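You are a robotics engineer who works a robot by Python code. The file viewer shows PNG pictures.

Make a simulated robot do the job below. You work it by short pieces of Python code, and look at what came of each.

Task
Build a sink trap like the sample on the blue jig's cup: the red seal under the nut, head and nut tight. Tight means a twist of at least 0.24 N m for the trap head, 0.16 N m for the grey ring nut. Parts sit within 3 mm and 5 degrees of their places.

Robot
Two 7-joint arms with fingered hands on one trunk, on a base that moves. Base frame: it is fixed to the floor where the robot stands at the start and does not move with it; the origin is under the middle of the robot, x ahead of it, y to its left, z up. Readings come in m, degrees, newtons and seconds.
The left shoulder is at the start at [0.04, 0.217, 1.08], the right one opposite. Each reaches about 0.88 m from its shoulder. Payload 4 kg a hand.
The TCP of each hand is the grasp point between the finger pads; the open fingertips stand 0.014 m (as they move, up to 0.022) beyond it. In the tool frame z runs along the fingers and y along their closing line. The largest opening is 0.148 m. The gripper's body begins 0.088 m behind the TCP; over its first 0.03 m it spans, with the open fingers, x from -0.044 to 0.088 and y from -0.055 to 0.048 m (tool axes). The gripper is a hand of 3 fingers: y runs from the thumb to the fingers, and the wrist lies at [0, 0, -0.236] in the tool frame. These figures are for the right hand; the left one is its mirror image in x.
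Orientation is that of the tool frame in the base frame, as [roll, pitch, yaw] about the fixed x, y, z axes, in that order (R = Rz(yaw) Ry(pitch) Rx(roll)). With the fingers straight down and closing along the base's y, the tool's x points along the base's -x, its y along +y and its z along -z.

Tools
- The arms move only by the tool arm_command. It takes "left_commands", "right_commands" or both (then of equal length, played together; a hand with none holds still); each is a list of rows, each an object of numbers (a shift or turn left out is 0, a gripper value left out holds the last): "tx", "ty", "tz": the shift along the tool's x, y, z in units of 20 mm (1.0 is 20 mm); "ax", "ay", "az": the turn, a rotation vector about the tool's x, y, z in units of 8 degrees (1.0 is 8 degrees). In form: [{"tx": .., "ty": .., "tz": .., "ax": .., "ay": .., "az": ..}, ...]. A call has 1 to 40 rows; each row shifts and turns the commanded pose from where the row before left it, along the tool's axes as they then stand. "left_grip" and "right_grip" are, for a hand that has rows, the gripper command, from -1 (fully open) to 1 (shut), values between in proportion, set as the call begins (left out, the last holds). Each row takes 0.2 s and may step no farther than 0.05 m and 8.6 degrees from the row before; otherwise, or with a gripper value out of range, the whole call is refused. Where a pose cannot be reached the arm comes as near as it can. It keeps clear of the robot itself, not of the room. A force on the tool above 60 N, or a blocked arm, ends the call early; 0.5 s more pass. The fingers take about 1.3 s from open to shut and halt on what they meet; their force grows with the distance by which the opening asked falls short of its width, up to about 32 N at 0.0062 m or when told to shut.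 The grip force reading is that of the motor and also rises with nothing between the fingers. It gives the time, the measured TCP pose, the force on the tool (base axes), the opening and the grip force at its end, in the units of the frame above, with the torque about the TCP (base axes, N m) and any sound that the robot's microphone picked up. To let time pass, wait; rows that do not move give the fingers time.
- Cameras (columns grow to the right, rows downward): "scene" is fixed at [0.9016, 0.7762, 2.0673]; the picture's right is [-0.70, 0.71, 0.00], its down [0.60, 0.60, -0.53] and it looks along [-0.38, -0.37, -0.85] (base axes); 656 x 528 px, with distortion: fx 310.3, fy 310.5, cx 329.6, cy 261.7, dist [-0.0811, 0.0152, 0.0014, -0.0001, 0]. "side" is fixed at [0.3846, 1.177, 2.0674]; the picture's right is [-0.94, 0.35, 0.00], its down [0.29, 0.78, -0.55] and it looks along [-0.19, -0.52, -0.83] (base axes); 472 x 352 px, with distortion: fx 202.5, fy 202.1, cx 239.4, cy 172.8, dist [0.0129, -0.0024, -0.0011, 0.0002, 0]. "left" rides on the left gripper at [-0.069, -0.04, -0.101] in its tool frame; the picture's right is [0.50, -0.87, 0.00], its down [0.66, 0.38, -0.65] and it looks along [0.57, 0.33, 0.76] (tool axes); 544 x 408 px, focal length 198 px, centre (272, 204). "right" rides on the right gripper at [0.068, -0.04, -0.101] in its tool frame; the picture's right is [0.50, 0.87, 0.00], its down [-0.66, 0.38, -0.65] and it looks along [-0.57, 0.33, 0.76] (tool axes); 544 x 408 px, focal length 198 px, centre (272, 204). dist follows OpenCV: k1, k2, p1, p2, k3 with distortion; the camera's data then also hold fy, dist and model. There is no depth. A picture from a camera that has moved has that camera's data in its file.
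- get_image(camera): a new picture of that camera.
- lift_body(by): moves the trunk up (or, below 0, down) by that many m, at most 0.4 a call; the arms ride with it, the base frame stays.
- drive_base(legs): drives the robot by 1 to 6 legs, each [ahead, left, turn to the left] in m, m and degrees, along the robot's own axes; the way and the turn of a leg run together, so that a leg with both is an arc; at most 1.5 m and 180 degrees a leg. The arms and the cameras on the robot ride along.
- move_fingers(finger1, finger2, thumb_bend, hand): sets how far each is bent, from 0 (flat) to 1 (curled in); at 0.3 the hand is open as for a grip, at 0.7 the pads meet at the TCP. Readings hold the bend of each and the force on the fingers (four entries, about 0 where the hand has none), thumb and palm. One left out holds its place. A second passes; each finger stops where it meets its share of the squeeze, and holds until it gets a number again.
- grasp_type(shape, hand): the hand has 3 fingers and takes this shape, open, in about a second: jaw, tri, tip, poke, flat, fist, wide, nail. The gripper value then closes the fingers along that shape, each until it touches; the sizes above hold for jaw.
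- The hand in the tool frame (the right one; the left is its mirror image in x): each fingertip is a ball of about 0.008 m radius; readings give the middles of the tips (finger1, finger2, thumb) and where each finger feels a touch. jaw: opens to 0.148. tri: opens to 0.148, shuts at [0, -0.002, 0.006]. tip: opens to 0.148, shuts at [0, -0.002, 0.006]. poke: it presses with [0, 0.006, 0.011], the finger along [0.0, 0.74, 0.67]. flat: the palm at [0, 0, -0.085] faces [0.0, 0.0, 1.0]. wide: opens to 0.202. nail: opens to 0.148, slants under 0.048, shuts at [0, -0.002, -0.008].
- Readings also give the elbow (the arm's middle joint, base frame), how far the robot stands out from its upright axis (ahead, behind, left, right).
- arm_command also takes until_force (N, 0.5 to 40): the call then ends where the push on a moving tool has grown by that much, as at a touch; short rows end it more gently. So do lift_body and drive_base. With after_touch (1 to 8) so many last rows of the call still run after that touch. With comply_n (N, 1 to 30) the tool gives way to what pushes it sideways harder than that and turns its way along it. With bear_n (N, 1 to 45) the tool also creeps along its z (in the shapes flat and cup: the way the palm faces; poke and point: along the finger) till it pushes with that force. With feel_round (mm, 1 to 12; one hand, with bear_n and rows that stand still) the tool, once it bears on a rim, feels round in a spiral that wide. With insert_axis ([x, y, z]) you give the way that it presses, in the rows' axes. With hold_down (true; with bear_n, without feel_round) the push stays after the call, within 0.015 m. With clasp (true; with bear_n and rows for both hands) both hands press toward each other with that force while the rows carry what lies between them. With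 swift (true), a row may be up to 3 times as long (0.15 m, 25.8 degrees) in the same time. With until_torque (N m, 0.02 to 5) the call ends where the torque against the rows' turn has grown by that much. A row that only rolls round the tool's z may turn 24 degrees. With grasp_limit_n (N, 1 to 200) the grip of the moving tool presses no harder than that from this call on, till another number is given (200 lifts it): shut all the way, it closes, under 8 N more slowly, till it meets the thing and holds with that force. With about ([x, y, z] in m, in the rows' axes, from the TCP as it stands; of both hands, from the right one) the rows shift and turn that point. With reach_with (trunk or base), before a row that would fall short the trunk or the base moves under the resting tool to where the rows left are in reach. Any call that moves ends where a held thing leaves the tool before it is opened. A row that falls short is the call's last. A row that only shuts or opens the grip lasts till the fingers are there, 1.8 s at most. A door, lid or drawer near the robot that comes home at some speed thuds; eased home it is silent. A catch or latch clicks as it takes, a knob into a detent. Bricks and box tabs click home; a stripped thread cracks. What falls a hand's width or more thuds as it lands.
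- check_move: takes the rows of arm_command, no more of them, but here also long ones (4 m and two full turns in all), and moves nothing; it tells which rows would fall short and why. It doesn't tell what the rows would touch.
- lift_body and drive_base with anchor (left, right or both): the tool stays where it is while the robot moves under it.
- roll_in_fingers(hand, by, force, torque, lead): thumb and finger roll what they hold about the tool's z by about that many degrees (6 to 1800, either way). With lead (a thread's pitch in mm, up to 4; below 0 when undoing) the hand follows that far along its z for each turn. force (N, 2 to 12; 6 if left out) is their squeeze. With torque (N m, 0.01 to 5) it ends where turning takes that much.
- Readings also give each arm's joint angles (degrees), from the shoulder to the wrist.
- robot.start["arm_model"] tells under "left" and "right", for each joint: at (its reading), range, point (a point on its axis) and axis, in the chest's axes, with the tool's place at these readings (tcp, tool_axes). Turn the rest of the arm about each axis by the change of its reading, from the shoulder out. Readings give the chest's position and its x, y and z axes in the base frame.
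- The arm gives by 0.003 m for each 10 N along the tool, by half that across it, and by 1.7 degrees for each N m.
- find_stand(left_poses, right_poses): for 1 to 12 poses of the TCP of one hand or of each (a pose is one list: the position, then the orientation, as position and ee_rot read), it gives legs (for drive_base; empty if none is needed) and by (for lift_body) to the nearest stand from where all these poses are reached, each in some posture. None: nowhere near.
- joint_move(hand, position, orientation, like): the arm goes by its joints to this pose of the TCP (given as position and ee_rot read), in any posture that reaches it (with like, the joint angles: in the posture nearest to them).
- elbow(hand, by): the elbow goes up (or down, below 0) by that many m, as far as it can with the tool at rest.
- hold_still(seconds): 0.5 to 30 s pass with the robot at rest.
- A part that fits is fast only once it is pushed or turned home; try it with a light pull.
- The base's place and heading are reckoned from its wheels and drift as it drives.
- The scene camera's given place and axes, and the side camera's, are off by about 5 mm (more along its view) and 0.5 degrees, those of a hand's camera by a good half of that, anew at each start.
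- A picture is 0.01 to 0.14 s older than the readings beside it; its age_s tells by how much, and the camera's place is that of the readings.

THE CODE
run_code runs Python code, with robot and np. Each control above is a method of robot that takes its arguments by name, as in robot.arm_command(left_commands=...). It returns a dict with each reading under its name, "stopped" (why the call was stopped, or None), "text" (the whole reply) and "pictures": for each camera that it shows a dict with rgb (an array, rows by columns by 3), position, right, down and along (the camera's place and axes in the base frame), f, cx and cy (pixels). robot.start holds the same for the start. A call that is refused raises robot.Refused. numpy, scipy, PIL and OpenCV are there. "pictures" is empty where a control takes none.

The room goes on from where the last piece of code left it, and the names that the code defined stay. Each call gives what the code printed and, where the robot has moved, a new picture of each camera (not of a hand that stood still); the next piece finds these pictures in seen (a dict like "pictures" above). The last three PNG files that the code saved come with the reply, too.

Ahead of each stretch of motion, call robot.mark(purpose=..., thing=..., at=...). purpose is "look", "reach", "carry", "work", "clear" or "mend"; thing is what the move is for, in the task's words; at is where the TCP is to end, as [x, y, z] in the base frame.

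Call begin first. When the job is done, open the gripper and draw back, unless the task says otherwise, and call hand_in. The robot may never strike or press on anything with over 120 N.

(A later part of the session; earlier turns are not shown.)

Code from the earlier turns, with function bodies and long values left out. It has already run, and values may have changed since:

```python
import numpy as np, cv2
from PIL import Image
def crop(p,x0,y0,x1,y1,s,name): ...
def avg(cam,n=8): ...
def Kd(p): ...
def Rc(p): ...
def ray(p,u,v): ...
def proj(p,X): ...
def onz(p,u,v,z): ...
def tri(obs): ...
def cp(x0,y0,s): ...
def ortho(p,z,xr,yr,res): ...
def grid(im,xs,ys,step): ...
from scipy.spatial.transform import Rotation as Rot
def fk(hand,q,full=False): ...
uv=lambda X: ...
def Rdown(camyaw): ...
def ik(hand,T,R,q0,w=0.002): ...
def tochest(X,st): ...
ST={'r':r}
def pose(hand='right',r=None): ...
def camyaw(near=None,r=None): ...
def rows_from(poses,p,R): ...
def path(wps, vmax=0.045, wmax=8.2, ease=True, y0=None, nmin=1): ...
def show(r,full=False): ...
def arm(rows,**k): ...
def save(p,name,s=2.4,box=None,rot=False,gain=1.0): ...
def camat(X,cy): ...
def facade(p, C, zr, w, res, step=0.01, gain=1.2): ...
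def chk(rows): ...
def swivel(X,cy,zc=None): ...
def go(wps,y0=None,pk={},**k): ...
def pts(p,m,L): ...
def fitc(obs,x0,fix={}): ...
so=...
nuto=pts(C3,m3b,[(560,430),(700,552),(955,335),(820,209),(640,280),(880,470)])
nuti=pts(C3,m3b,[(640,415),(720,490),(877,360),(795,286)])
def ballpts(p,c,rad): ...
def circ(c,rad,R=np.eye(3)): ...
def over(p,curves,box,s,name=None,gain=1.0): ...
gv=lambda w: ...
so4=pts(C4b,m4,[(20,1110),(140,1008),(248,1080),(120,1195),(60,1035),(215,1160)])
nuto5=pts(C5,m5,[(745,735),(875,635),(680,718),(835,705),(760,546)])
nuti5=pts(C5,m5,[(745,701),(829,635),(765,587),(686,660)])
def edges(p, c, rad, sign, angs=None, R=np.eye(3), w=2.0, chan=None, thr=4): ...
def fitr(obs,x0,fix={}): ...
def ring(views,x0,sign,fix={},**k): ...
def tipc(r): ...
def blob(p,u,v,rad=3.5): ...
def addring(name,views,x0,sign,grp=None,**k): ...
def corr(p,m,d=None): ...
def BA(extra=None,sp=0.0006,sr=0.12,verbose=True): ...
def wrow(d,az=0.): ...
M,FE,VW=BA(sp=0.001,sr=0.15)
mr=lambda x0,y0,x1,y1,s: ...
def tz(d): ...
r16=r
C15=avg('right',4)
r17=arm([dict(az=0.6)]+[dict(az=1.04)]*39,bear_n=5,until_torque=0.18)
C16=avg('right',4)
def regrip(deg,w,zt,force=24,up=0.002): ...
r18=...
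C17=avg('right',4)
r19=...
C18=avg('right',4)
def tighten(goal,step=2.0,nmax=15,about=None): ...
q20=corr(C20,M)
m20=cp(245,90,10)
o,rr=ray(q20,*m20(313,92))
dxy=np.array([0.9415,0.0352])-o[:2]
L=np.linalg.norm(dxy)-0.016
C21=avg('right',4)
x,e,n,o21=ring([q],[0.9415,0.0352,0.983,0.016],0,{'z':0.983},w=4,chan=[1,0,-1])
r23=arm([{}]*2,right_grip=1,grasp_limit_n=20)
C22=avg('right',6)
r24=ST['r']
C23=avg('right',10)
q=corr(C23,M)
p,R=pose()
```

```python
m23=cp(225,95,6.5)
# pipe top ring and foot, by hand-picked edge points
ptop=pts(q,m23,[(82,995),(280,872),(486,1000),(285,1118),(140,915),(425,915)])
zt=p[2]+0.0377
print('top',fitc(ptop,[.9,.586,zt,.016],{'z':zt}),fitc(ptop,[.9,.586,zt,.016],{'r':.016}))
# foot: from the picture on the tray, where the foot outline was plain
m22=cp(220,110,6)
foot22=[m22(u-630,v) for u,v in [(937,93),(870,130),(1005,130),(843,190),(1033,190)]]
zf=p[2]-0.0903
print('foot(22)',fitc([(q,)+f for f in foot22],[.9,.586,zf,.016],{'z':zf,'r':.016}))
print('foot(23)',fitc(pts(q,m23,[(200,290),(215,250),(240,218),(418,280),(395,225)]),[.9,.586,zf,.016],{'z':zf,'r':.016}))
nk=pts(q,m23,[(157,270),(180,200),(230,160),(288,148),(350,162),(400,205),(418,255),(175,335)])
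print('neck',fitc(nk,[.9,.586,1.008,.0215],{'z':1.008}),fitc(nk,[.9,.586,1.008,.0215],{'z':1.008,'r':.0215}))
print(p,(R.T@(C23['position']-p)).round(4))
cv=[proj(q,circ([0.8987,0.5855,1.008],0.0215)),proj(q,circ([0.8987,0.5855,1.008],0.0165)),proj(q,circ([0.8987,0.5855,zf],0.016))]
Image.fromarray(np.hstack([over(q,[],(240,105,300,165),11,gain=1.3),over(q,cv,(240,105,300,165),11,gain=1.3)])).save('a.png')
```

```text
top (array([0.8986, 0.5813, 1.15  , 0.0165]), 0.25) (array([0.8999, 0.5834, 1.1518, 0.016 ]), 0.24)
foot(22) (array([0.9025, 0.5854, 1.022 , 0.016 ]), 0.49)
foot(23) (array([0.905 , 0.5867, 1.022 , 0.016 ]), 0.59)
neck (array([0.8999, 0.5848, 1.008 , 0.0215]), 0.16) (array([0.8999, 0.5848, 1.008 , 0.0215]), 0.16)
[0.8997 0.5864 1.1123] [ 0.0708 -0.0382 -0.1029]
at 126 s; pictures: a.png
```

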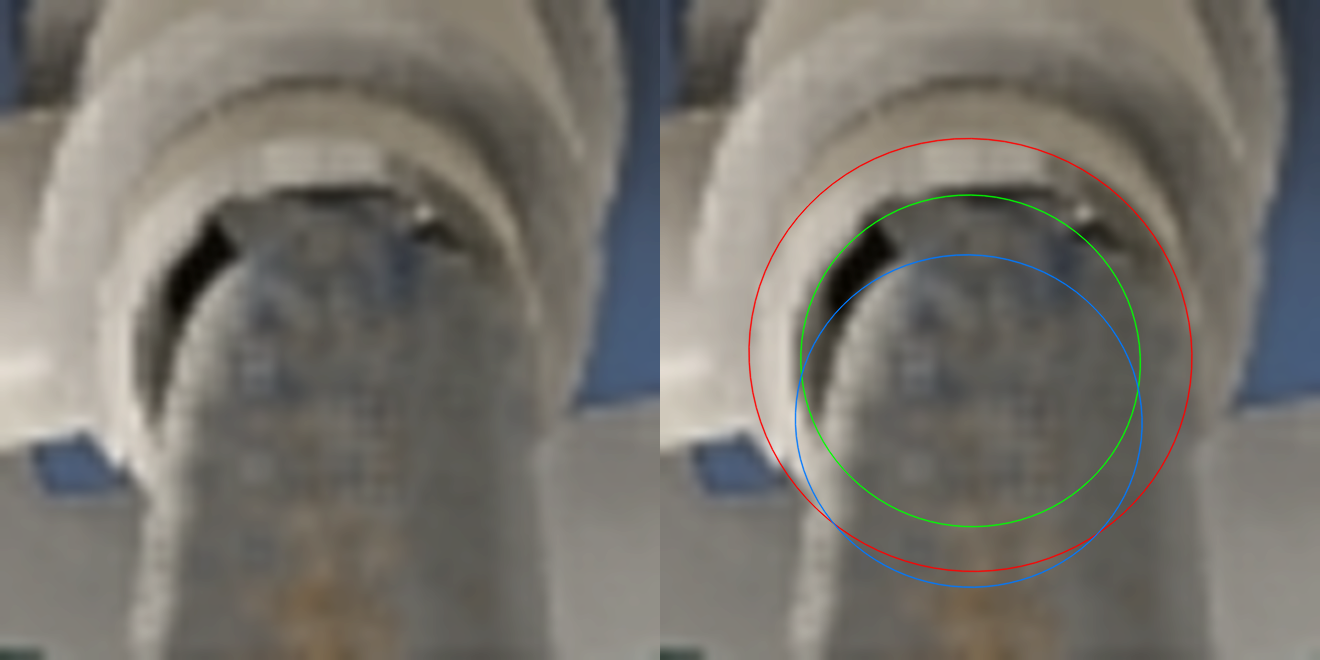

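```python
print(R[:,2])
d=np.array([0.0035,0.0022,0])+0.128*R[:,2];d/=np.linalg.norm(d);print(d)
Rfix=Rot.from_rotvec(np.cross(d,[0,0,-1])).as_matrix()
foot=np.array([0.9042,0.5862,zf]);neck=np.array([0.8999,0.5848,1.008])
def moveto(p2,R2,n):
    p,R=pose();rv=Rot.from_matrix(R2@R.T).as_rotvec()
    return rows_from([(p+(p2-p)*k/n,Rot.from_rotvec(rv*k/n).as_matrix()@R) for k in range(1,n+1)],p,R)
p2=neck+[0,0,0.005]+Rfix@(p-foot)
print(p2-p)
r25=arm(moveto(p2,Rfix@R,3))
C24=avg('right',10);q=corr(C24,M);p,R=pose();zf=p[2]-0.0903
cv=[proj(q,circ([0.8987,0.5855,1.008],0.0215)),proj(q,circ([0.8987,0.5855,1.008],0.0165)),proj(q,circ([0.8987,0.5855,zf],0.016))]
Image.fromarray(np.hstack([over(q,[],(240,105,300,165),11,gain=1.3),over(q,cv,(240,105,300,165),11,gain=1.3)])).save('a.png')
```

```text
[ 0.00721201 -0.00167834 -0.99997258]
[ 0.03453194  0.01549847 -0.99928341]
[-1.17988089e-03  3.57922515e-07 -8.91241909e-03]
time=126.6; stopped=None; position=[0.8996, 0.5836, 1.1044]; ee_rot=[-179.7, 1.9, 31.9]; force=[0.7, 0.6, 0.0]; ft_torque=[0.02, -0.01, -0.02]; grip_width=0.0282; gripper_force=20.2; finger forces=[16.1, 19.4, 0.0, 0.0, 20.7, 0.1]; joint angles=[108.4, 24.0, -98.3, 59.7, -116.3, 122.7, -88.5]; chest position=[0.3093, 0.352, 1.1928]
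  >> ["right joints allow a turn about the tool's z of: [280.0, -80.0]"]
at 127 s; pictures: scene, right, side, a.png
```

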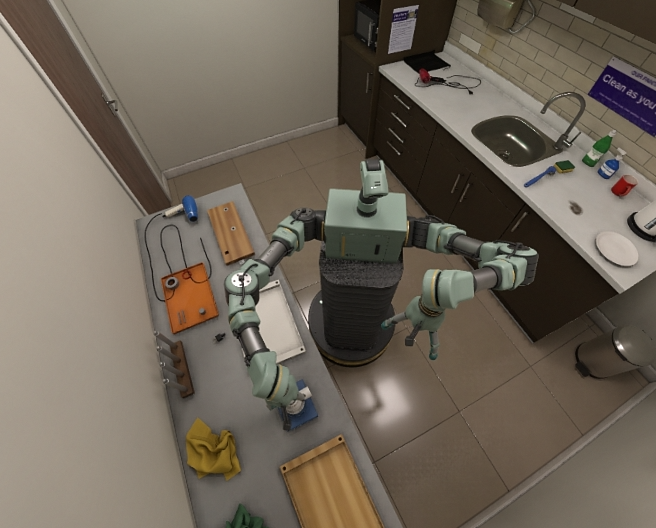

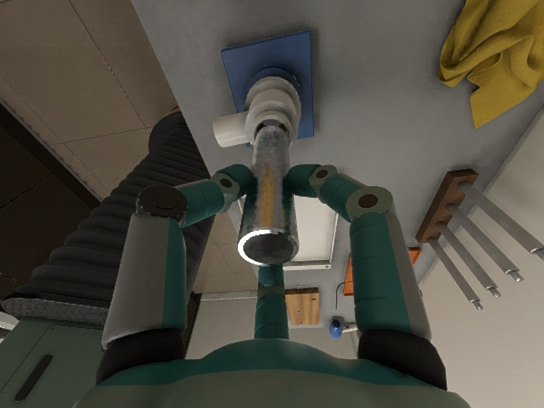

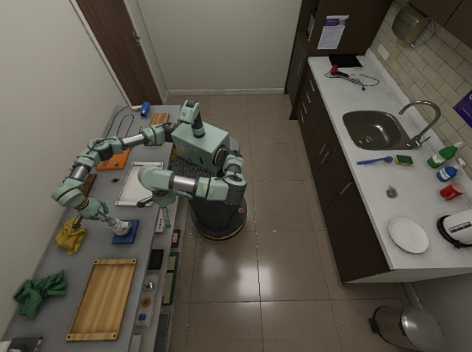

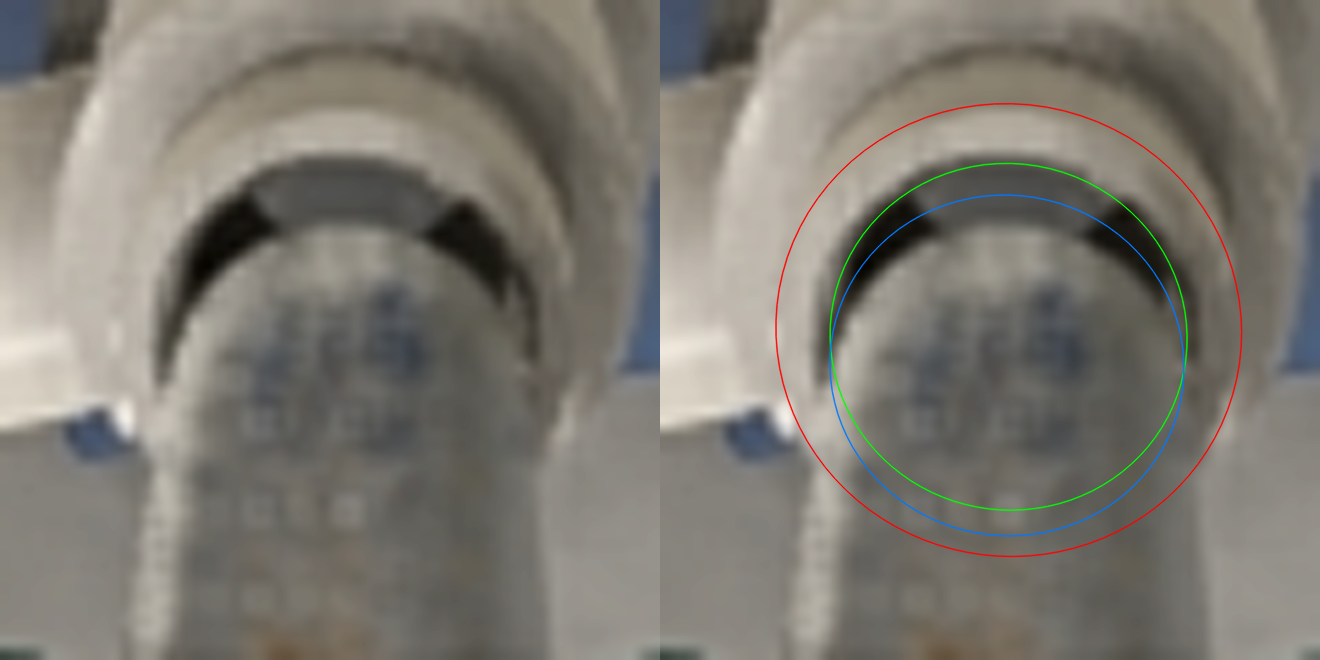

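```python
m24=cp(240,105,11)
ft=pts(q,m24,[(172,370),(200,297),(245,250),(345,222),(430,240),(490,290),(525,360)])
f24,e=fitc(ft,[.9,.586,zf,.016],{'z':zf,'r':.016});print(f24,e)
ch=pts(q,m24,[(155,340),(190,240),(250,180),(345,154),(450,190),(510,255),(538,350)])
n24,e=fitc(ch,[.9,.586,1.008,.0175],{'z':1.008});print(n24,e)
dl=n24[:2]-f24[:2];print(dl)
foot=np.r_[f24[:2],zf]
Rfix=Rot.from_rotvec(np.cross(np.array([-0.47*0.0125,-0.883*0.0125,-1]),[0,0,-1])).as_matrix()
p2=foot+np.r_[dl,-0.002]+Rfix@(p-foot)
rows=moveto(p2,Rfix@R,2)
R2=Rfix@R;t=R2.T@np.array([0,0,-1.])/0.02
dn=lambda s:dict(tx=float(t[0]*s),ty=float(t[1]*s),tz=float(t[2]*s))
r26=arm(rows+[dn(0.0015)]*9+[dn(0.003)]*16,until_force=4)
print(r26['right_fingertips'])
C25=avg('right',6)
save(C25,'a.png',6.5,(225,95,320,275),gain=1.2)
```

```text
[0.8979 0.5835 1.0141 0.016 ] 0.14
[0.8982 0.585  1.008  0.0176] 0.19
[0.0003 0.0015]
time=132.7; stopped=stopped in row 27 (right hand): the force on the tool changed by as much as was asked; the commanded pose now lies on the row's line, as far along as the tool got; position=[0.899, 0.5867, 1.0459]; ee_rot=[-179.8, 1.4, 31.8]; force=[-0.1, -0.3, 1.2]; ft_torque=[-0.03, -0.02, 0.01]; grip_width=0.0287; gripper_force=20.3; finger forces=[15.8, 20.0, 0.1, 0.0, 21.1, 0.0]; joint angles=[102.1, 26.3, -96.3, 65.3, -117.2, 115.6, -81.3]; chest position=[0.3093, 0.3521, 1.1928]
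  >> ["right joints allow a turn about the tool's z of: [270.0, -90.0]", "stopped in row 27 (right hand): the force on the tool changed by as much as was asked; the commanded pose now lies on the row's line, as far along as the tool got"]
[[0.0175, 0.0093, 0.0051], [-0.0175, 0.0082, 0.0052], [0.0003, -0.0228, 0.005]]
at 133 s; pictures: scene, right, side, a.png
```

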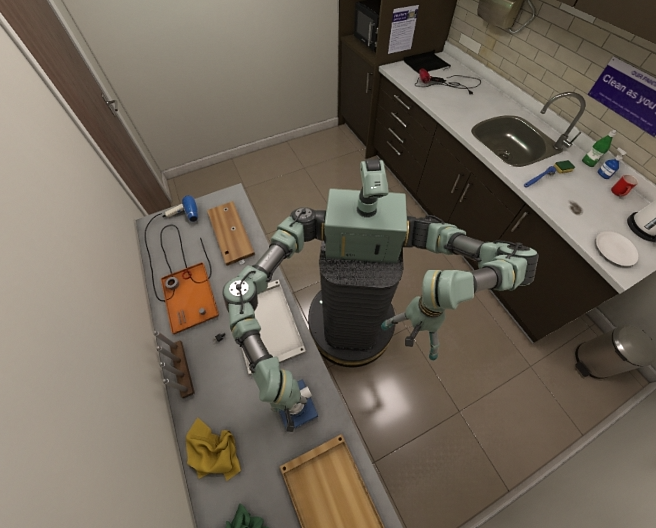

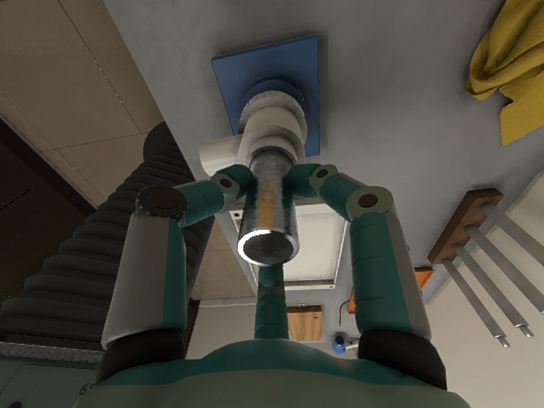

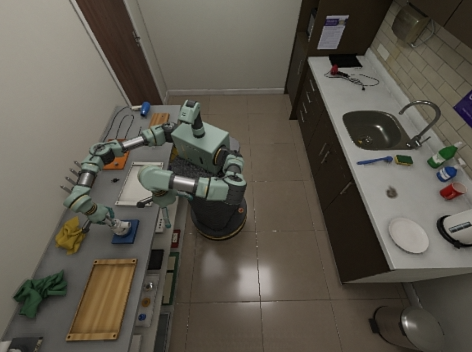

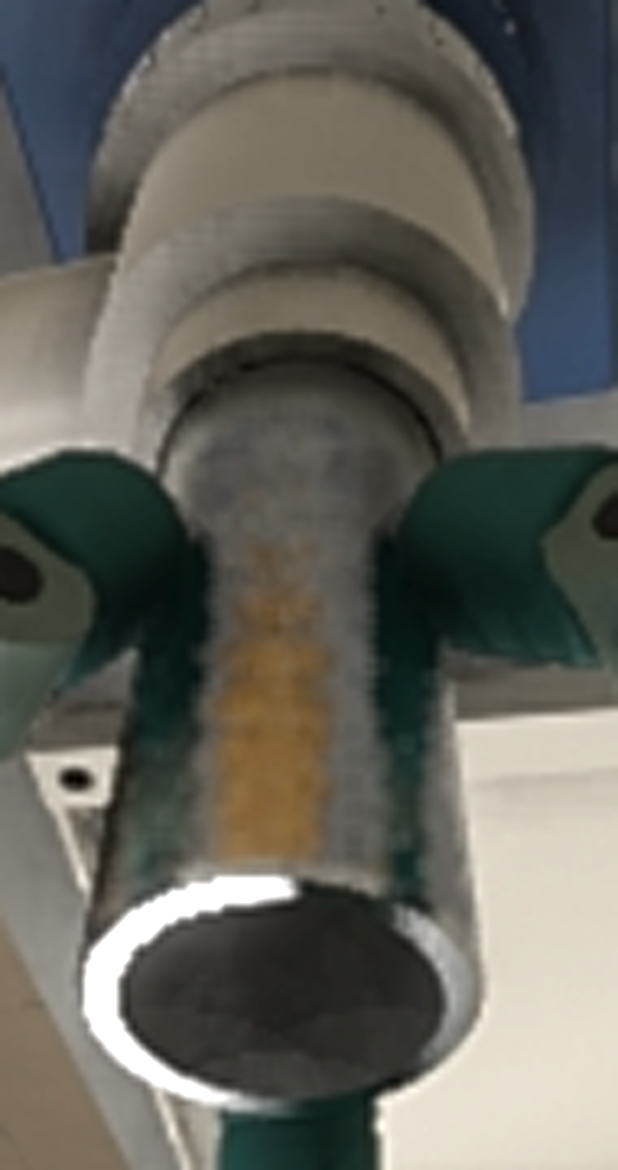

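```python
robot.mark(purpose='work',thing='chrome pipe',at=[0.899,0.586,1.045])
r27=arm([{}]*5,bear_n=8)
if abs(r27['right_position'][2]-1.0459)<0.003:
    robot.mark(purpose='clear',thing='chrome pipe',at=[0.899,0.586,1.115])
    arm([{}],right_grip=gv(0.056))
    C26=avg('right',6);r28=ST['r']
    robot.mark(purpose='reach',thing='red seal',at=[0.896,-0.1766,0.869])
    go([[0.899,0.586,1.085,242],[0.899,0.578,1.118,241],[0.905,0.50,1.125,236],[0.925,0.25,1.04,218],[0.915,-0.05,0.96,198],[0.896,-0.1766,0.905,190.7]],y0=242)
C27=avg('right',10);r29=ST['r']
save(C27,'a.png',5,(170,80,380,290),gain=1.2)
save(C26,'b.png',6.5,(225,95,320,275),gain=1.2)
```

```text
time=133.9; stopped=None; position=[0.8984, 0.584, 1.045]; ee_rot=[-179.6, 1.2, 31.8]; force=[-0.1, -1.4, 7.5]; ft_torque=[0.01, -0.01, 0.01]; grip_width=0.0286; gripper_force=20.0; finger forces=[16.3, 21.2, 0.0, 0.0, 21.4, 0.0]; joint angles=[101.9, 26.3, -96.2, 65.3, -117.2, 115.3, -81.2]; chest position=[0.3078, 0.3496, 1.1924]
  >> ["right joints allow a turn about the tool's z of: [270.0, -90.0]"]
time=136.3; stopped=None; position=[0.8988, 0.584, 1.0451]; ee_rot=[-179.7, 1.3, 31.8]; force=[-0.4, 0.9, -0.2]; ft_torque=[0.0, 0.04, -0.01]; grip_width=0.0559; gripper_force=0.1; finger forces=[0.1, 0.0, 0.0, 0.0, 0.0, 0.0]; joint angles=[102.0, 26.3, -96.3, 65.4, -117.1, 115.4, -81.2]; chest position=[0.3089, 0.3504, 1.1924]
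  >> ["right joints allow a turn about the tool's z of: [270.0, -90.0]"]
time=141.9; stopped=None; position=[0.8936, -0.1726, 0.8981]; ee_rot=[-179.8, 0.2, -19.0]; force=[0.2, 0.4, 0.1]; ft_torque=[-0.03, 0.02, 0.01]; grip_width=0.056; gripper_force=0.0; finger forces=[0.0, 0.0, 0.0, 0.0, 0.0, 0.1]; joint angles=[111.7, 113.6, -106.6, 69.0, -134.4, 109.6, -109.7]; chest position=[0.3081, 0.3467, 1.1921]
  >> ["right joints allow a turn about the tool's z of: [290.0, -70.0]"]
at 142 s; pictures: scene, right, side, a.png, b.png
```

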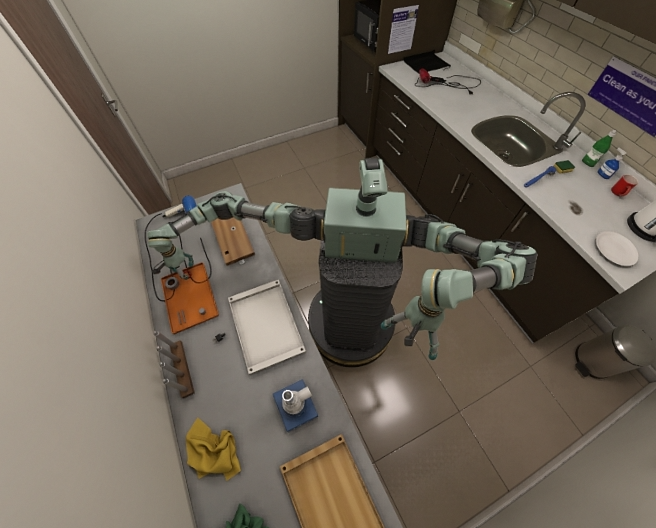

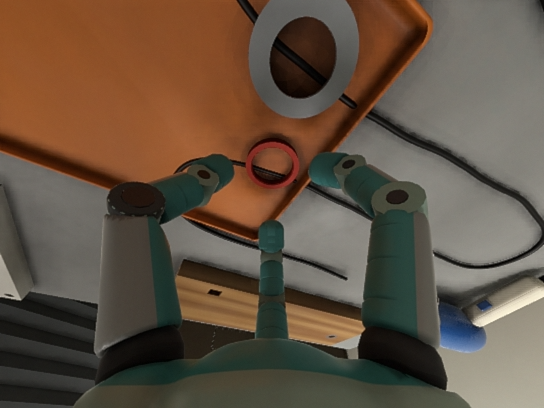

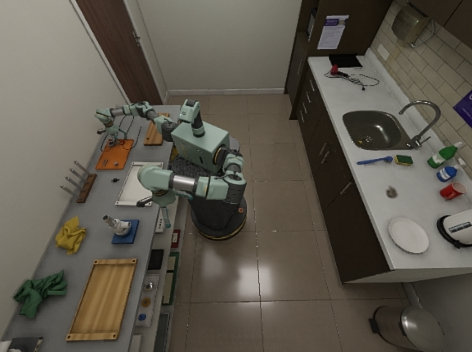

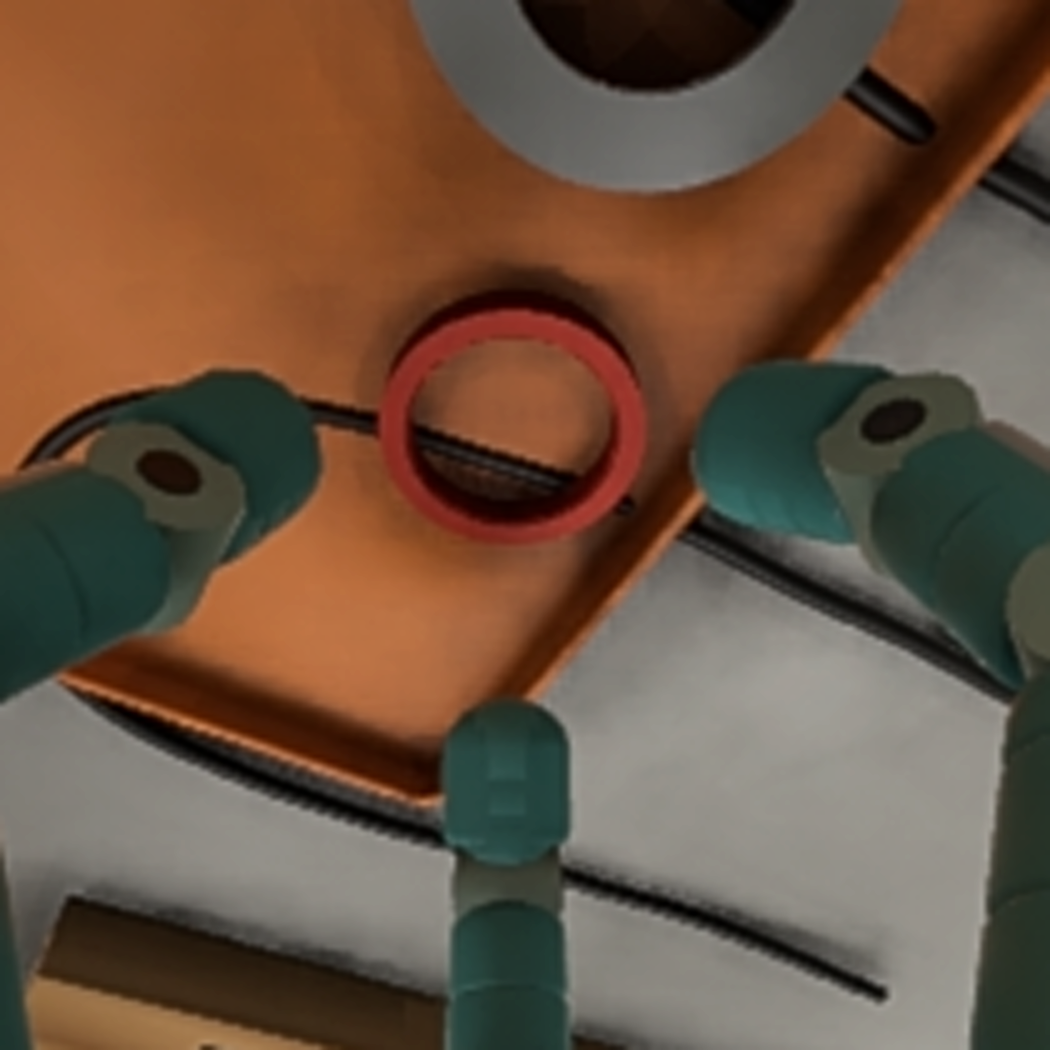

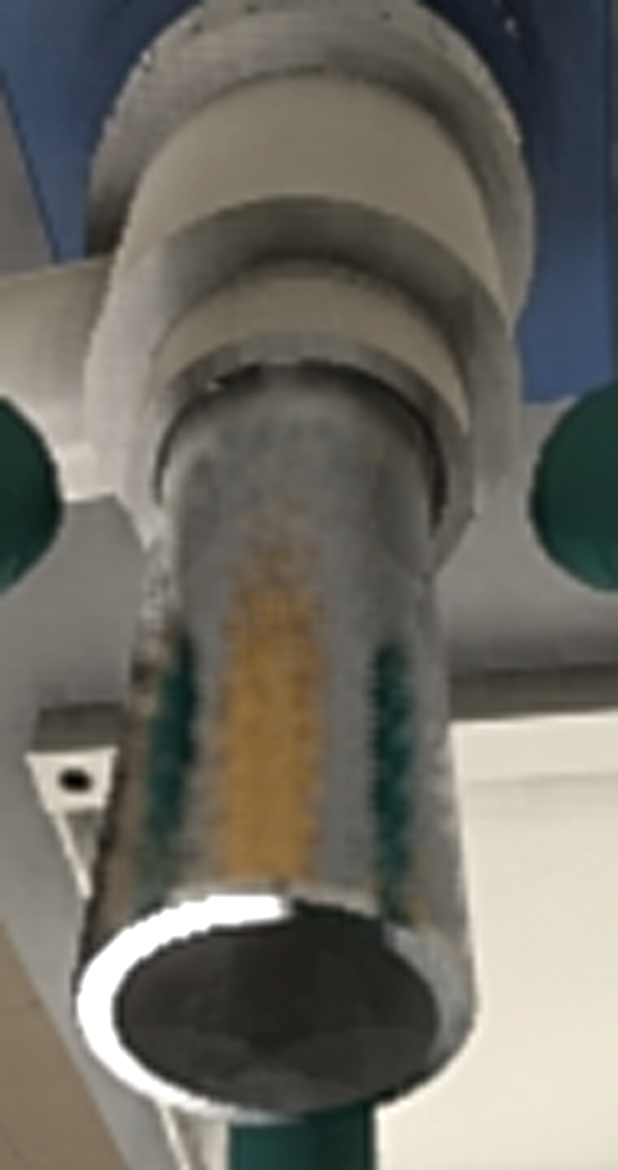

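```python
q27=corr(C27,M);p,R=pose();m27=cp(170,80,5)
s_o=pts(q27,m27,[(380,425),(513,308),(647,425),(513,544),(420,342),(607,342),(420,510),(607,510)])
s_i=pts(q27,m27,[(410,427),(513,338),(617,427),(513,521)])
s_b=pts(q27,m27,[(513,290),(450,303),(575,303),(410,340),(615,340)])
print('top o',fitc(s_o,[.896,-.1766,.861,.0218],{'z':.861}),'i',fitc(s_i,[.896,-.1766,.861,.0165],{'z':.861}))
ob=[(corr(o[0],M),)+o[1:] for o in so+so4]
m21=cp(220,110,6)
ob+=pts(corr(C21,M),m21,[(443,915),(595,905),(520,957),(520,866)])
xs_,e=fitc(s_o+ob,[.896,-.1766,.861,.0218]);print('stereo',xs_,e)
xt,_=fitc(s_o,xs_,{'z':xs_[2]})
print('bottom',fitc(s_b,xt,{'x':xt[0],'y':xt[1],'r':xt[3]}),xt)
for o in [(690,520),(530,700),(980,180)]: 
    X=onz(q27,*m27(*o),0.865);print('rim outer dist',(xt[:2]-X[:2])@np.array([0.33,0.944]))
for o in [(640,500),(500,680),(930,130)]: 
    X=onz(q27,*m27(*o),0.855);print('rim foot dist',(xt[:2]-X[:2])@np.array([0.33,0.944]))
n_o=pts(q27,cp(0,0,1),[(248.5,60),(298,118),(358.5,40),(262,100),(340,98),(268,3)])
n_i=pts(q27,cp(0,0,1),[(269.5,60),(299,98),(337,52),(308,16.5)])
print('nut',fitc(n_o+[(corr(o[0],M),)+o[1:] for o in nuto+nuto5],[.968,-.18,.877,.027]),fitc(n_i+[(corr(o[0],M),)+o[1:] for o in nuti+nuti5],[.968,-.18,.877,.016]))
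print(p,(R.T@(C27['position']-p)).round(4),r29['right_fingertips'])
save(C27,'a.png',8,(225,0,385,195),gain=1.2)
```

```text
top o (array([ 0.8949, -0.1748,  0.861 ,  0.0214]), 0.03) i (array([ 0.895 , -0.1748,  0.861 ,  0.0167]), 0.03)
stereo [ 0.8959 -0.175   0.8617  0.0215] 0.83
bottom (array([ 0.8953, -0.1747,  0.855 ,  0.0213]), 0.33) [ 0.8953 -0.1747  0.8617  0.0213]
rim outer dist 0.03250607988622361
rim outer dist 0.031240658629348293
rim outer dist 0.03272742465199098
rim foot dist 0.027666255842349573
rim foot dist 0.02818435021320819
rim foot dist 0.02722249873792345
nut (array([ 0.9675, -0.177 ,  0.8771,  0.0273]), 0.76) (array([ 0.968 , -0.177 ,  0.8772,  0.0165]), 0.58)
[ 0.8936 -0.1726  0.8981] [ 0.0695 -0.0392 -0.1036] [[0.0313, 0.0183, 0.006], [-0.0308, 0.0186, 0.0065], [-0.0005, -0.0363, 0.0056]]
at 142 s; pictures: a.png
```

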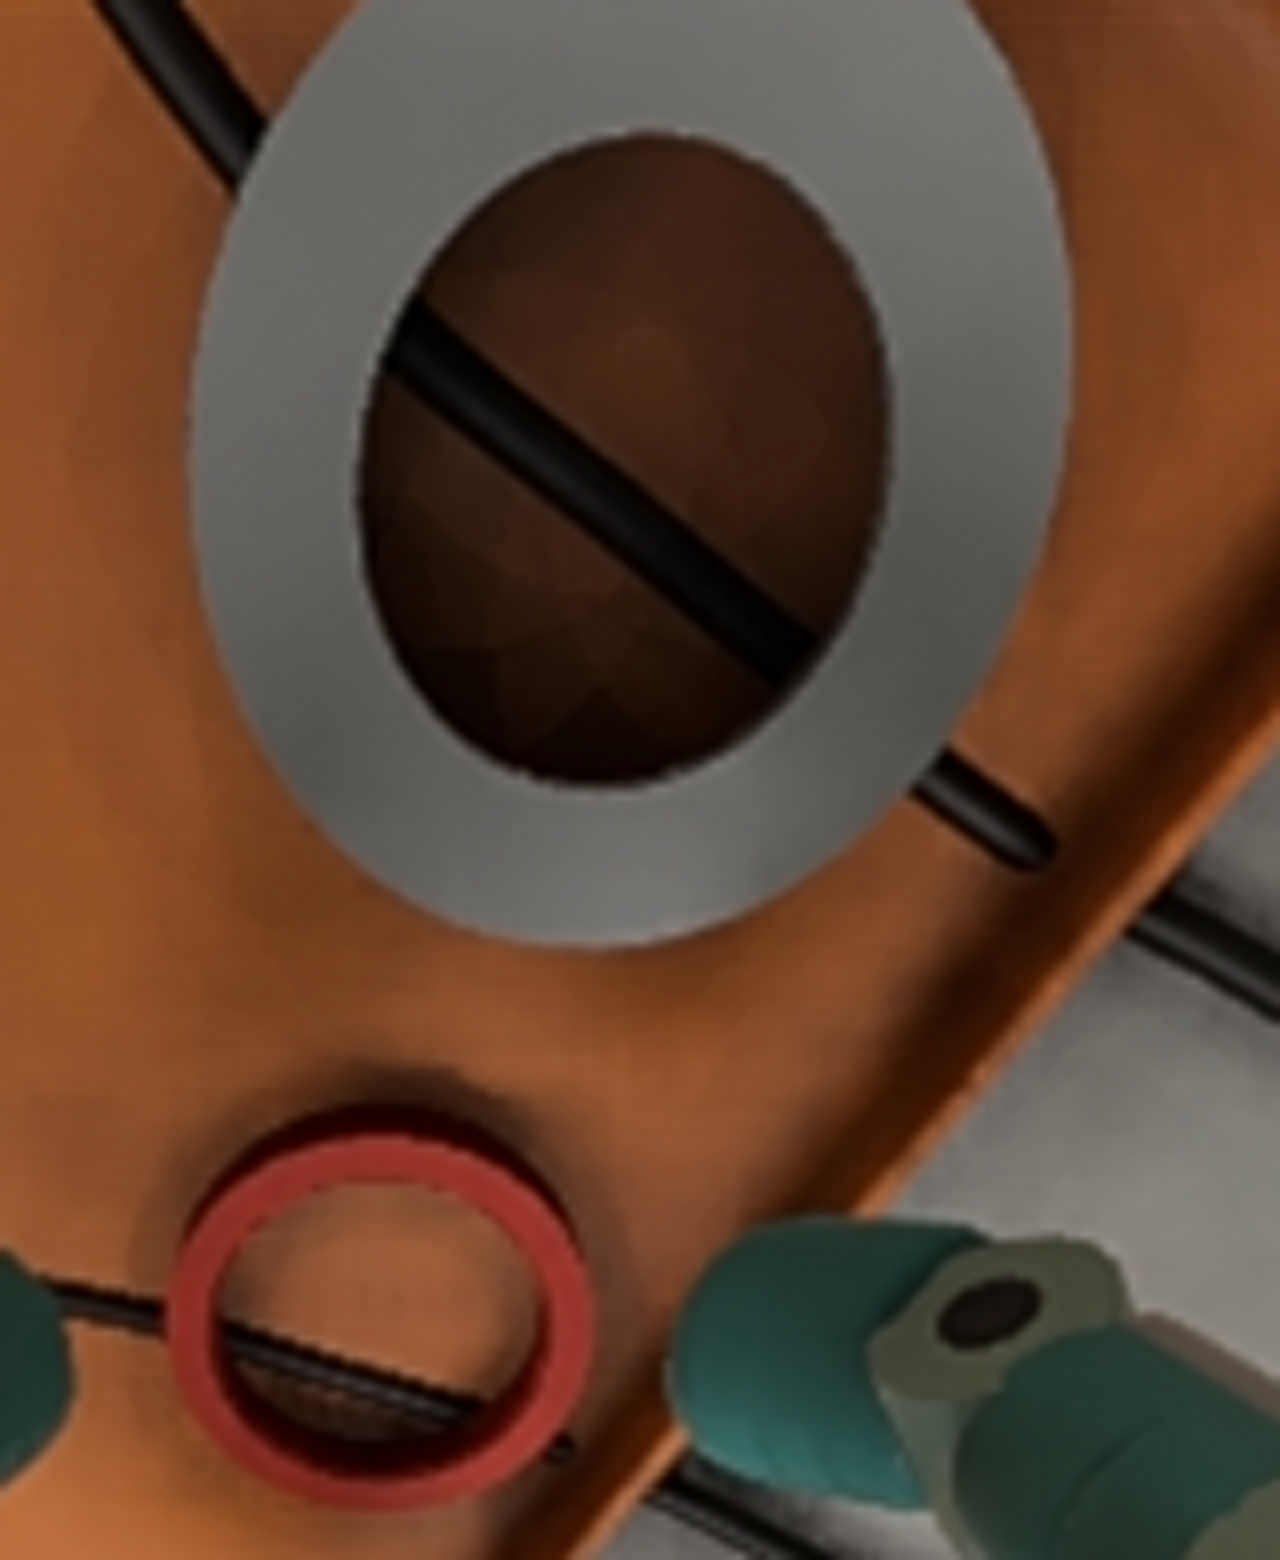

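```python
OFF=np.array([0.069,-0.04,-0.1023]);RC=Rot.from_euler('xyz',[-40.81,0.05,59.98],degrees=True).as_matrix()
def toolcam(P_,m):
    # the camera in a frame fixed to the tool: x,y,z = tool x,-y,-z (z up), origin at the TCP
    F=np.diag([1,-1,-1.]);q=dict(P_);R=F@RC
    q.update(position=F@OFF,right=R[:,0],down=R[:,1],along=R[:,2]);return corr(q,m)
for nm,P_,r_ in (('C15',C15,r16),('C16',C16,r17),('C17',C17,r18),('C18',C18,r19)):
    t=toolcam(P_,M)
    x,e,n,o=ring([t],[0,0,0.002,0.0214],-1,{'r':0.0214},angs=np.arange(120,300,6),w=3)
    x2,e2,n2,o2=ring([t],[x[0],x[1],x[2],0.0214],-1,{'r':0.0214},w=2)
    c=tipc(r_)[0];T=np.array(r_['right_touch'])[:,:2];ct=np.linalg.solve(2*(T[1:]-T[0]),(T[1:]**2).sum(1)-(T[0]**2).sum())
    d=np.array([x2[0],-x2[1]])
    print(nm,x2,e2,n2,'toward cam/right: camera',(d@[.866,-.5]).round(4),(d@[.5,.866]).round(4),'tips',(c@[.866,-.5]).round(4),(c@[.5,.866]).round(4),'touch',(ct@[.866,-.5]).round(4),(ct@[.5,.866]).round(4))
t=toolcam(C27,M)
x,e=fitc([(t,)+o[1:] for o in s_o],[0,0,-0.037,0.0214],{'r':0.0214});d=np.array([x[0],-x[1]]);print('seal',x,(d@[.866,-.5]).round(4),(d@[.5,.866]).round(4))
```

```text
C15 [-0.0005 -0.0013  0.0042  0.0214] 0.08 59 toward cam/right: camera -0.0011 0.0009 tips -0.0007 -0.0003 touch 0.0003 -0.0004
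C16 [-0.0009 -0.0019  0.0046  0.0214] 0.1 56 toward cam/right: camera -0.0017 0.0012 tips -0.0007 0.0001 touch -0.001 0.0009
C17 [ 0.0002 -0.001   0.0049  0.0214] 0.1 58 toward cam/right: camera -0.0003 0.001 tips 0.001 0.0003 touch 0.0009 0.0013
C18 [ 0.003  -0.001   0.0072  0.0214] 0.41 32 toward cam/right: camera 0.0021 0.0024 tips -0.0006 0.0008 touch -0.0002 0.001
seal [ 0.0019 -0.0009 -0.0383  0.0214] 0.0012 0.0017
at 142 s; pictures: none, as the robot has not moved
```

```python
M=M+np.array([-0.001,-0.0007,-0.0006,0,0,0])
tx,ty=p[0]+0.0023,p[1]-0.0004
rows=path([[tx,ty,p[2]-0.022,190.7]],y0=190,vmax=0.008)
r30=arm(rows+[tz(0.001)]*14,until_force=2.5,right_grip=gv(0.052))
print(r30['right_fingertips'],r30.get('right_touch'))
C28=avg('right',6);t=toolcam(C28,M)
x,e,n,o=ring([t],[0,0,-0.008,0.0214],0,{'r':0.0214},w=3,chan=[1,-2,1]);print(x,e,n)
over(t,[proj(t,circ([0,0,x[2]],0.0214))],(190,120,360,270),6,'a.png',1.3);
```

```text
time=145.2; stopped=stopped in row 13 (right hand): the force on the tool changed by as much as was asked; the commanded pose now lies on the row's line, as far along as the tool got; position=[0.8973, -0.1751, 0.869]; ee_rot=[-180.0, 0.3, -19.6]; force=[-0.8, 0.7, 0.0]; ft_torque=[0.0, -0.02, 0.01]; grip_width=0.051; gripper_force=0.0; finger forces=[0.0, 0.2, 0.1, 0.0, 0.0, 0.0]; joint angles=[117.5, 113.2, -114.1, 65.9, -133.3, 105.4, -108.5]; chest position=[0.3079, 0.3464, 1.1919]
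  >> ["right joints allow a turn about the tool's z of: [290.0, -70.0]", "stopped in row 13 (right hand): the force on the tool changed by as much as was asked; the commanded pose now lies on the row's line, as far along as the tool got"]
[[0.0292, 0.0165, 0.0054], [-0.0289, 0.0176, 0.0059], [0.0003, -0.0344, 0.0063]] None
[-0.0028 -0.0007 -0.0085  0.0214] 0.13 54
at 145 s; pictures: scene, right, side, a.png
```

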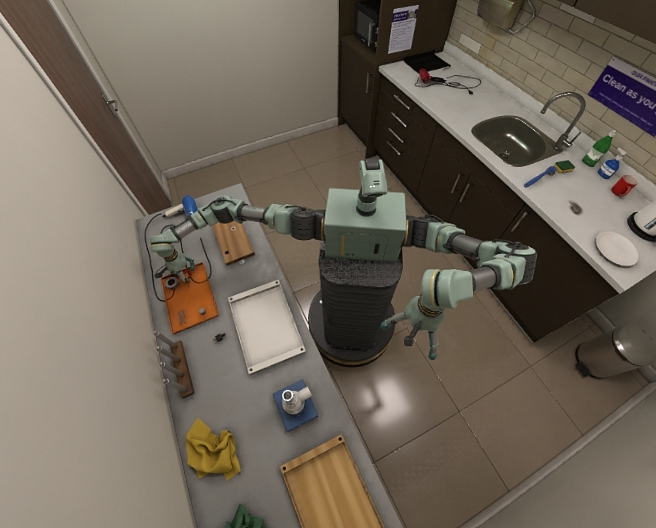

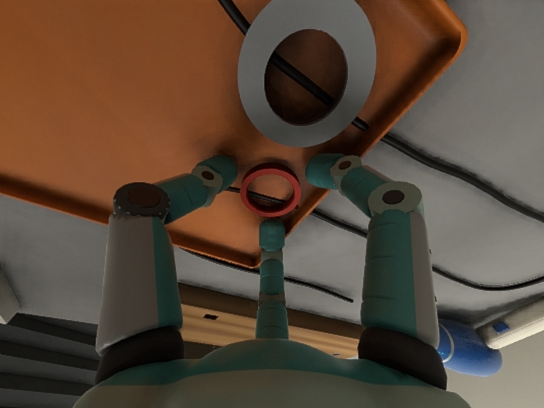

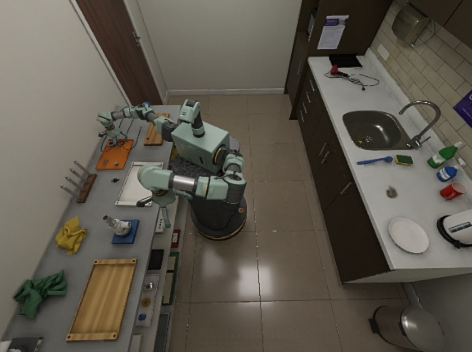

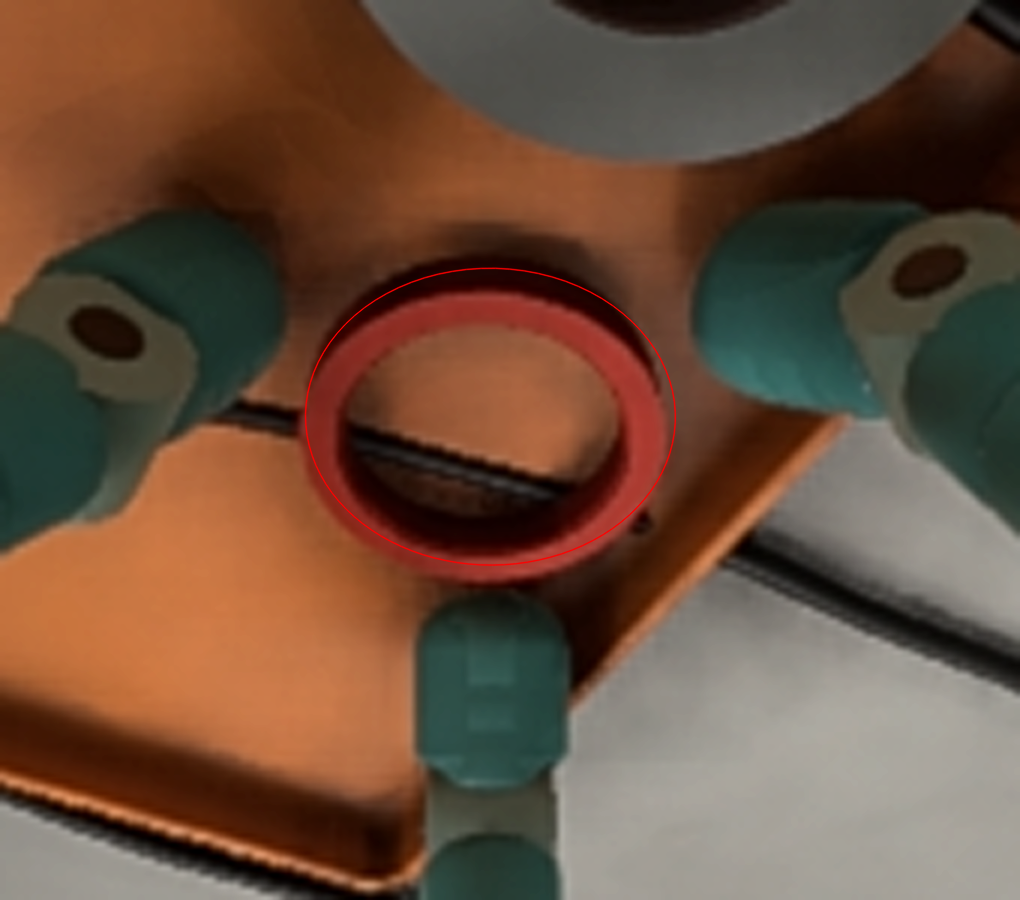

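```python
arm([dict(tx=-0.0022/0.02,ty=0.0006/0.02)]+[{}]*3,bear_n=3)
r31=arm([{}]*4,right_grip=1,grasp_limit_n=7,bear_n=3)
print(r31['right_fingertips'],r31.get('right_touch'),tipc(r31))
C29=avg('right',6);t=toolcam(C29,M)
x,e,n,o=ring([t],[0,0,-0.008,0.0214],0,{'r':0.0214},w=3,chan=[1,-2,1]);print(x,e,n)
over(t,[],(190,120,360,270),6,'a.png',1.3);
```

```text
time=146.2; stopped=None; position=[0.896, -0.1744, 0.8701]; ee_rot=[180.0, 0.1, -19.5]; force=[1.3, -0.6, 3.1]; ft_torque=[-0.1, -0.03, 0.04]; grip_width=0.0509; gripper_force=0.0; finger forces=[2.5, 0.8, 0.0, 0.1, 0.0, 0.0]; joint angles=[117.2, 113.7, -113.8, 66.7, -133.4, 105.2, -108.1]; chest position=[0.3076, 0.3469, 1.192]
  >> ["right joints allow a turn about the tool's z of: [290.0, -70.0]"]
time=147.7; stopped=None; position=[0.896, -0.1747, 0.8701]; ee_rot=[179.9, -0.2, -19.7]; force=[0.7, -1.8, 2.3]; ft_torque=[-0.04, -0.03, 0.01]; grip_width=0.0367; gripper_force=7.2; finger forces=[8.1, 5.9, 0.0, 0.0, 5.6, 0.1]; joint angles=[117.1, 113.9, -113.7, 67.2, -133.7, 105.0, -107.6]; chest position=[0.3077, 0.3466, 1.1919]
  >> ["right joints allow a turn about the tool's z of: [290.0, -70.0]"]
[[0.0258, 0.0153, 0.0061], [-0.0209, 0.0122, 0.0044], [0.0003, -0.0234, 0.0048]] [[0.022, 0.013, 0.0089], [-0.016, 0.0099, 0.0074], [0.0001, -0.0165, 0.0073]] (array([0.00320078, 0.00243979]), np.float64(0.026002104876559077))
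[-0.0018 -0.0031 -0.0122  0.0214] 1.39 37
at 148 s; pictures: scene, right, side, a.png
```

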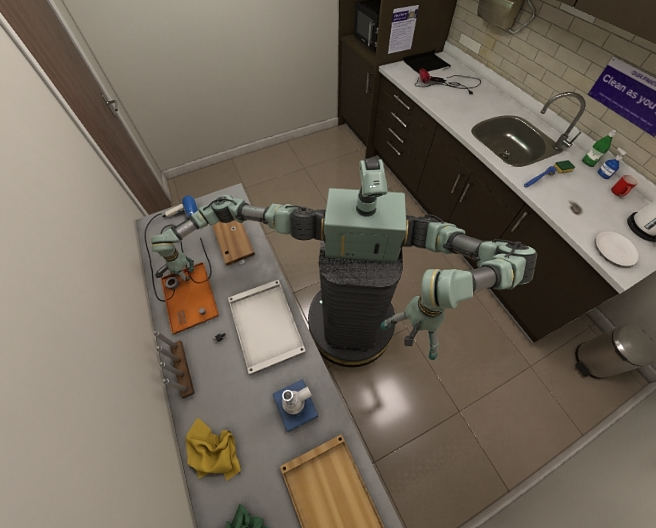

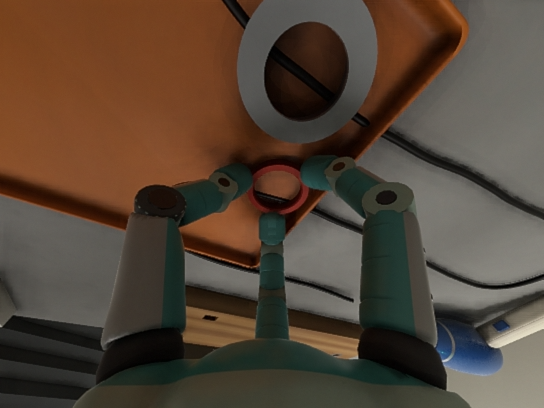

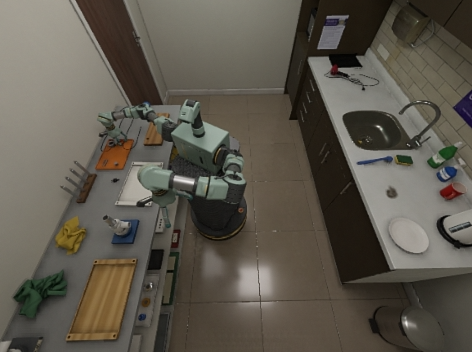

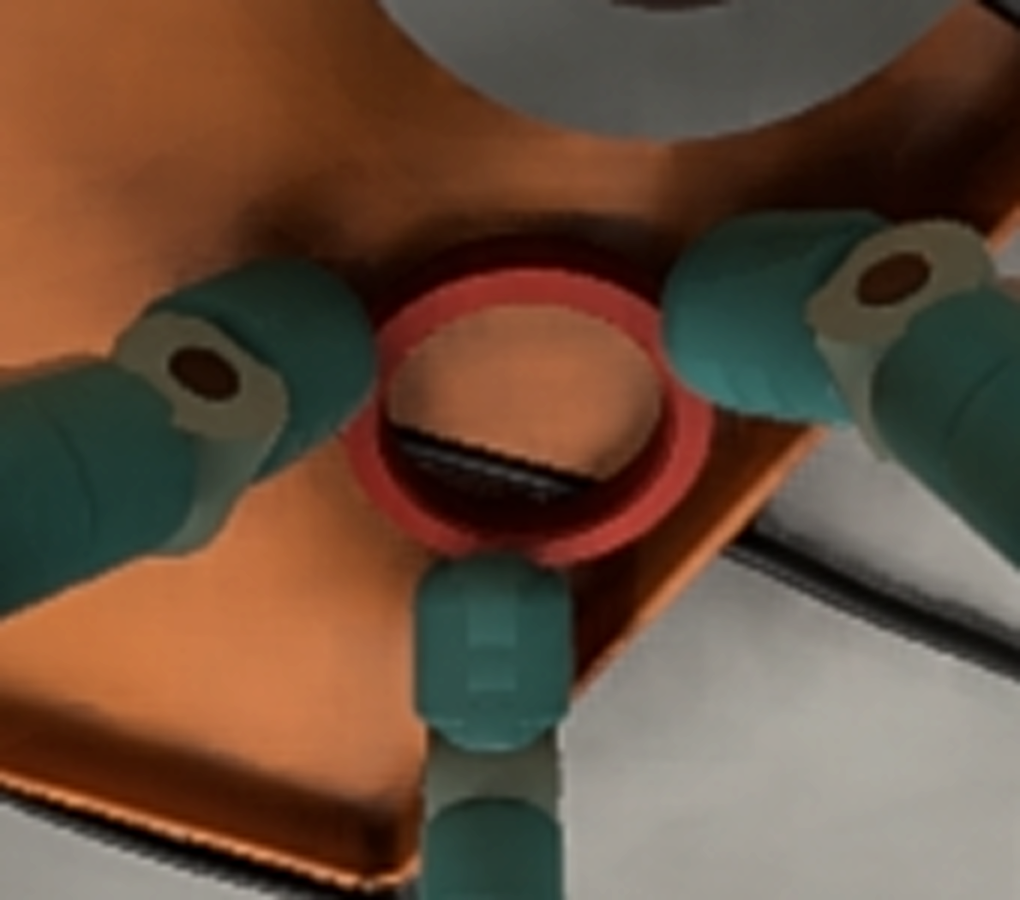

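```python
robot.mark(purpose='carry',thing='red seal',at=[0.899,0.586,1.023])
r32=arm([tz(-0.003),tz(-0.005)]+[tz(-0.008)]*3)
print(r32['right_fingertips'],r32.get('right_touch'),tipc(r32))
C30=avg('right',6);t=toolcam(C30,M)
Image.fromarray(np.hstack([over(C29,[],(225,140,330,235),6,gain=1.3),over(C30,[],(225,140,330,235),6,gain=1.3)])).save('a.png')
```

```text
time=149.2; stopped=None; position=[0.8954, -0.1749, 0.8991]; ee_rot=[179.9, -0.2, -19.7]; force=[-0.3, 0.5, 0.3]; ft_torque=[0.01, -0.01, -0.03]; grip_width=0.0321; gripper_force=7.0; finger forces=[3.6, 3.6, 0.0, 0.0, 3.6, 0.0]; joint angles=[111.2, 113.2, -106.4, 68.5, -134.1, 109.1, -108.9]; chest position=[0.3077, 0.3465, 1.192]
  >> ["right joints allow a turn about the tool's z of: [290.0, -70.0]"]
[[0.0212, 0.0124, 0.0053], [-0.0184, 0.0107, 0.0039], [-0.0003, -0.0186, 0.0043]] [[0.0206, 0.0109, 0.0138], [-0.0145, 0.0125, 0.0125], [0.0009, -0.0208, 0.0125]] (array([0.00177049, 0.00291966]), np.float64(0.02161903295828195))
at 149 s; pictures: scene, right, side, a.png
```

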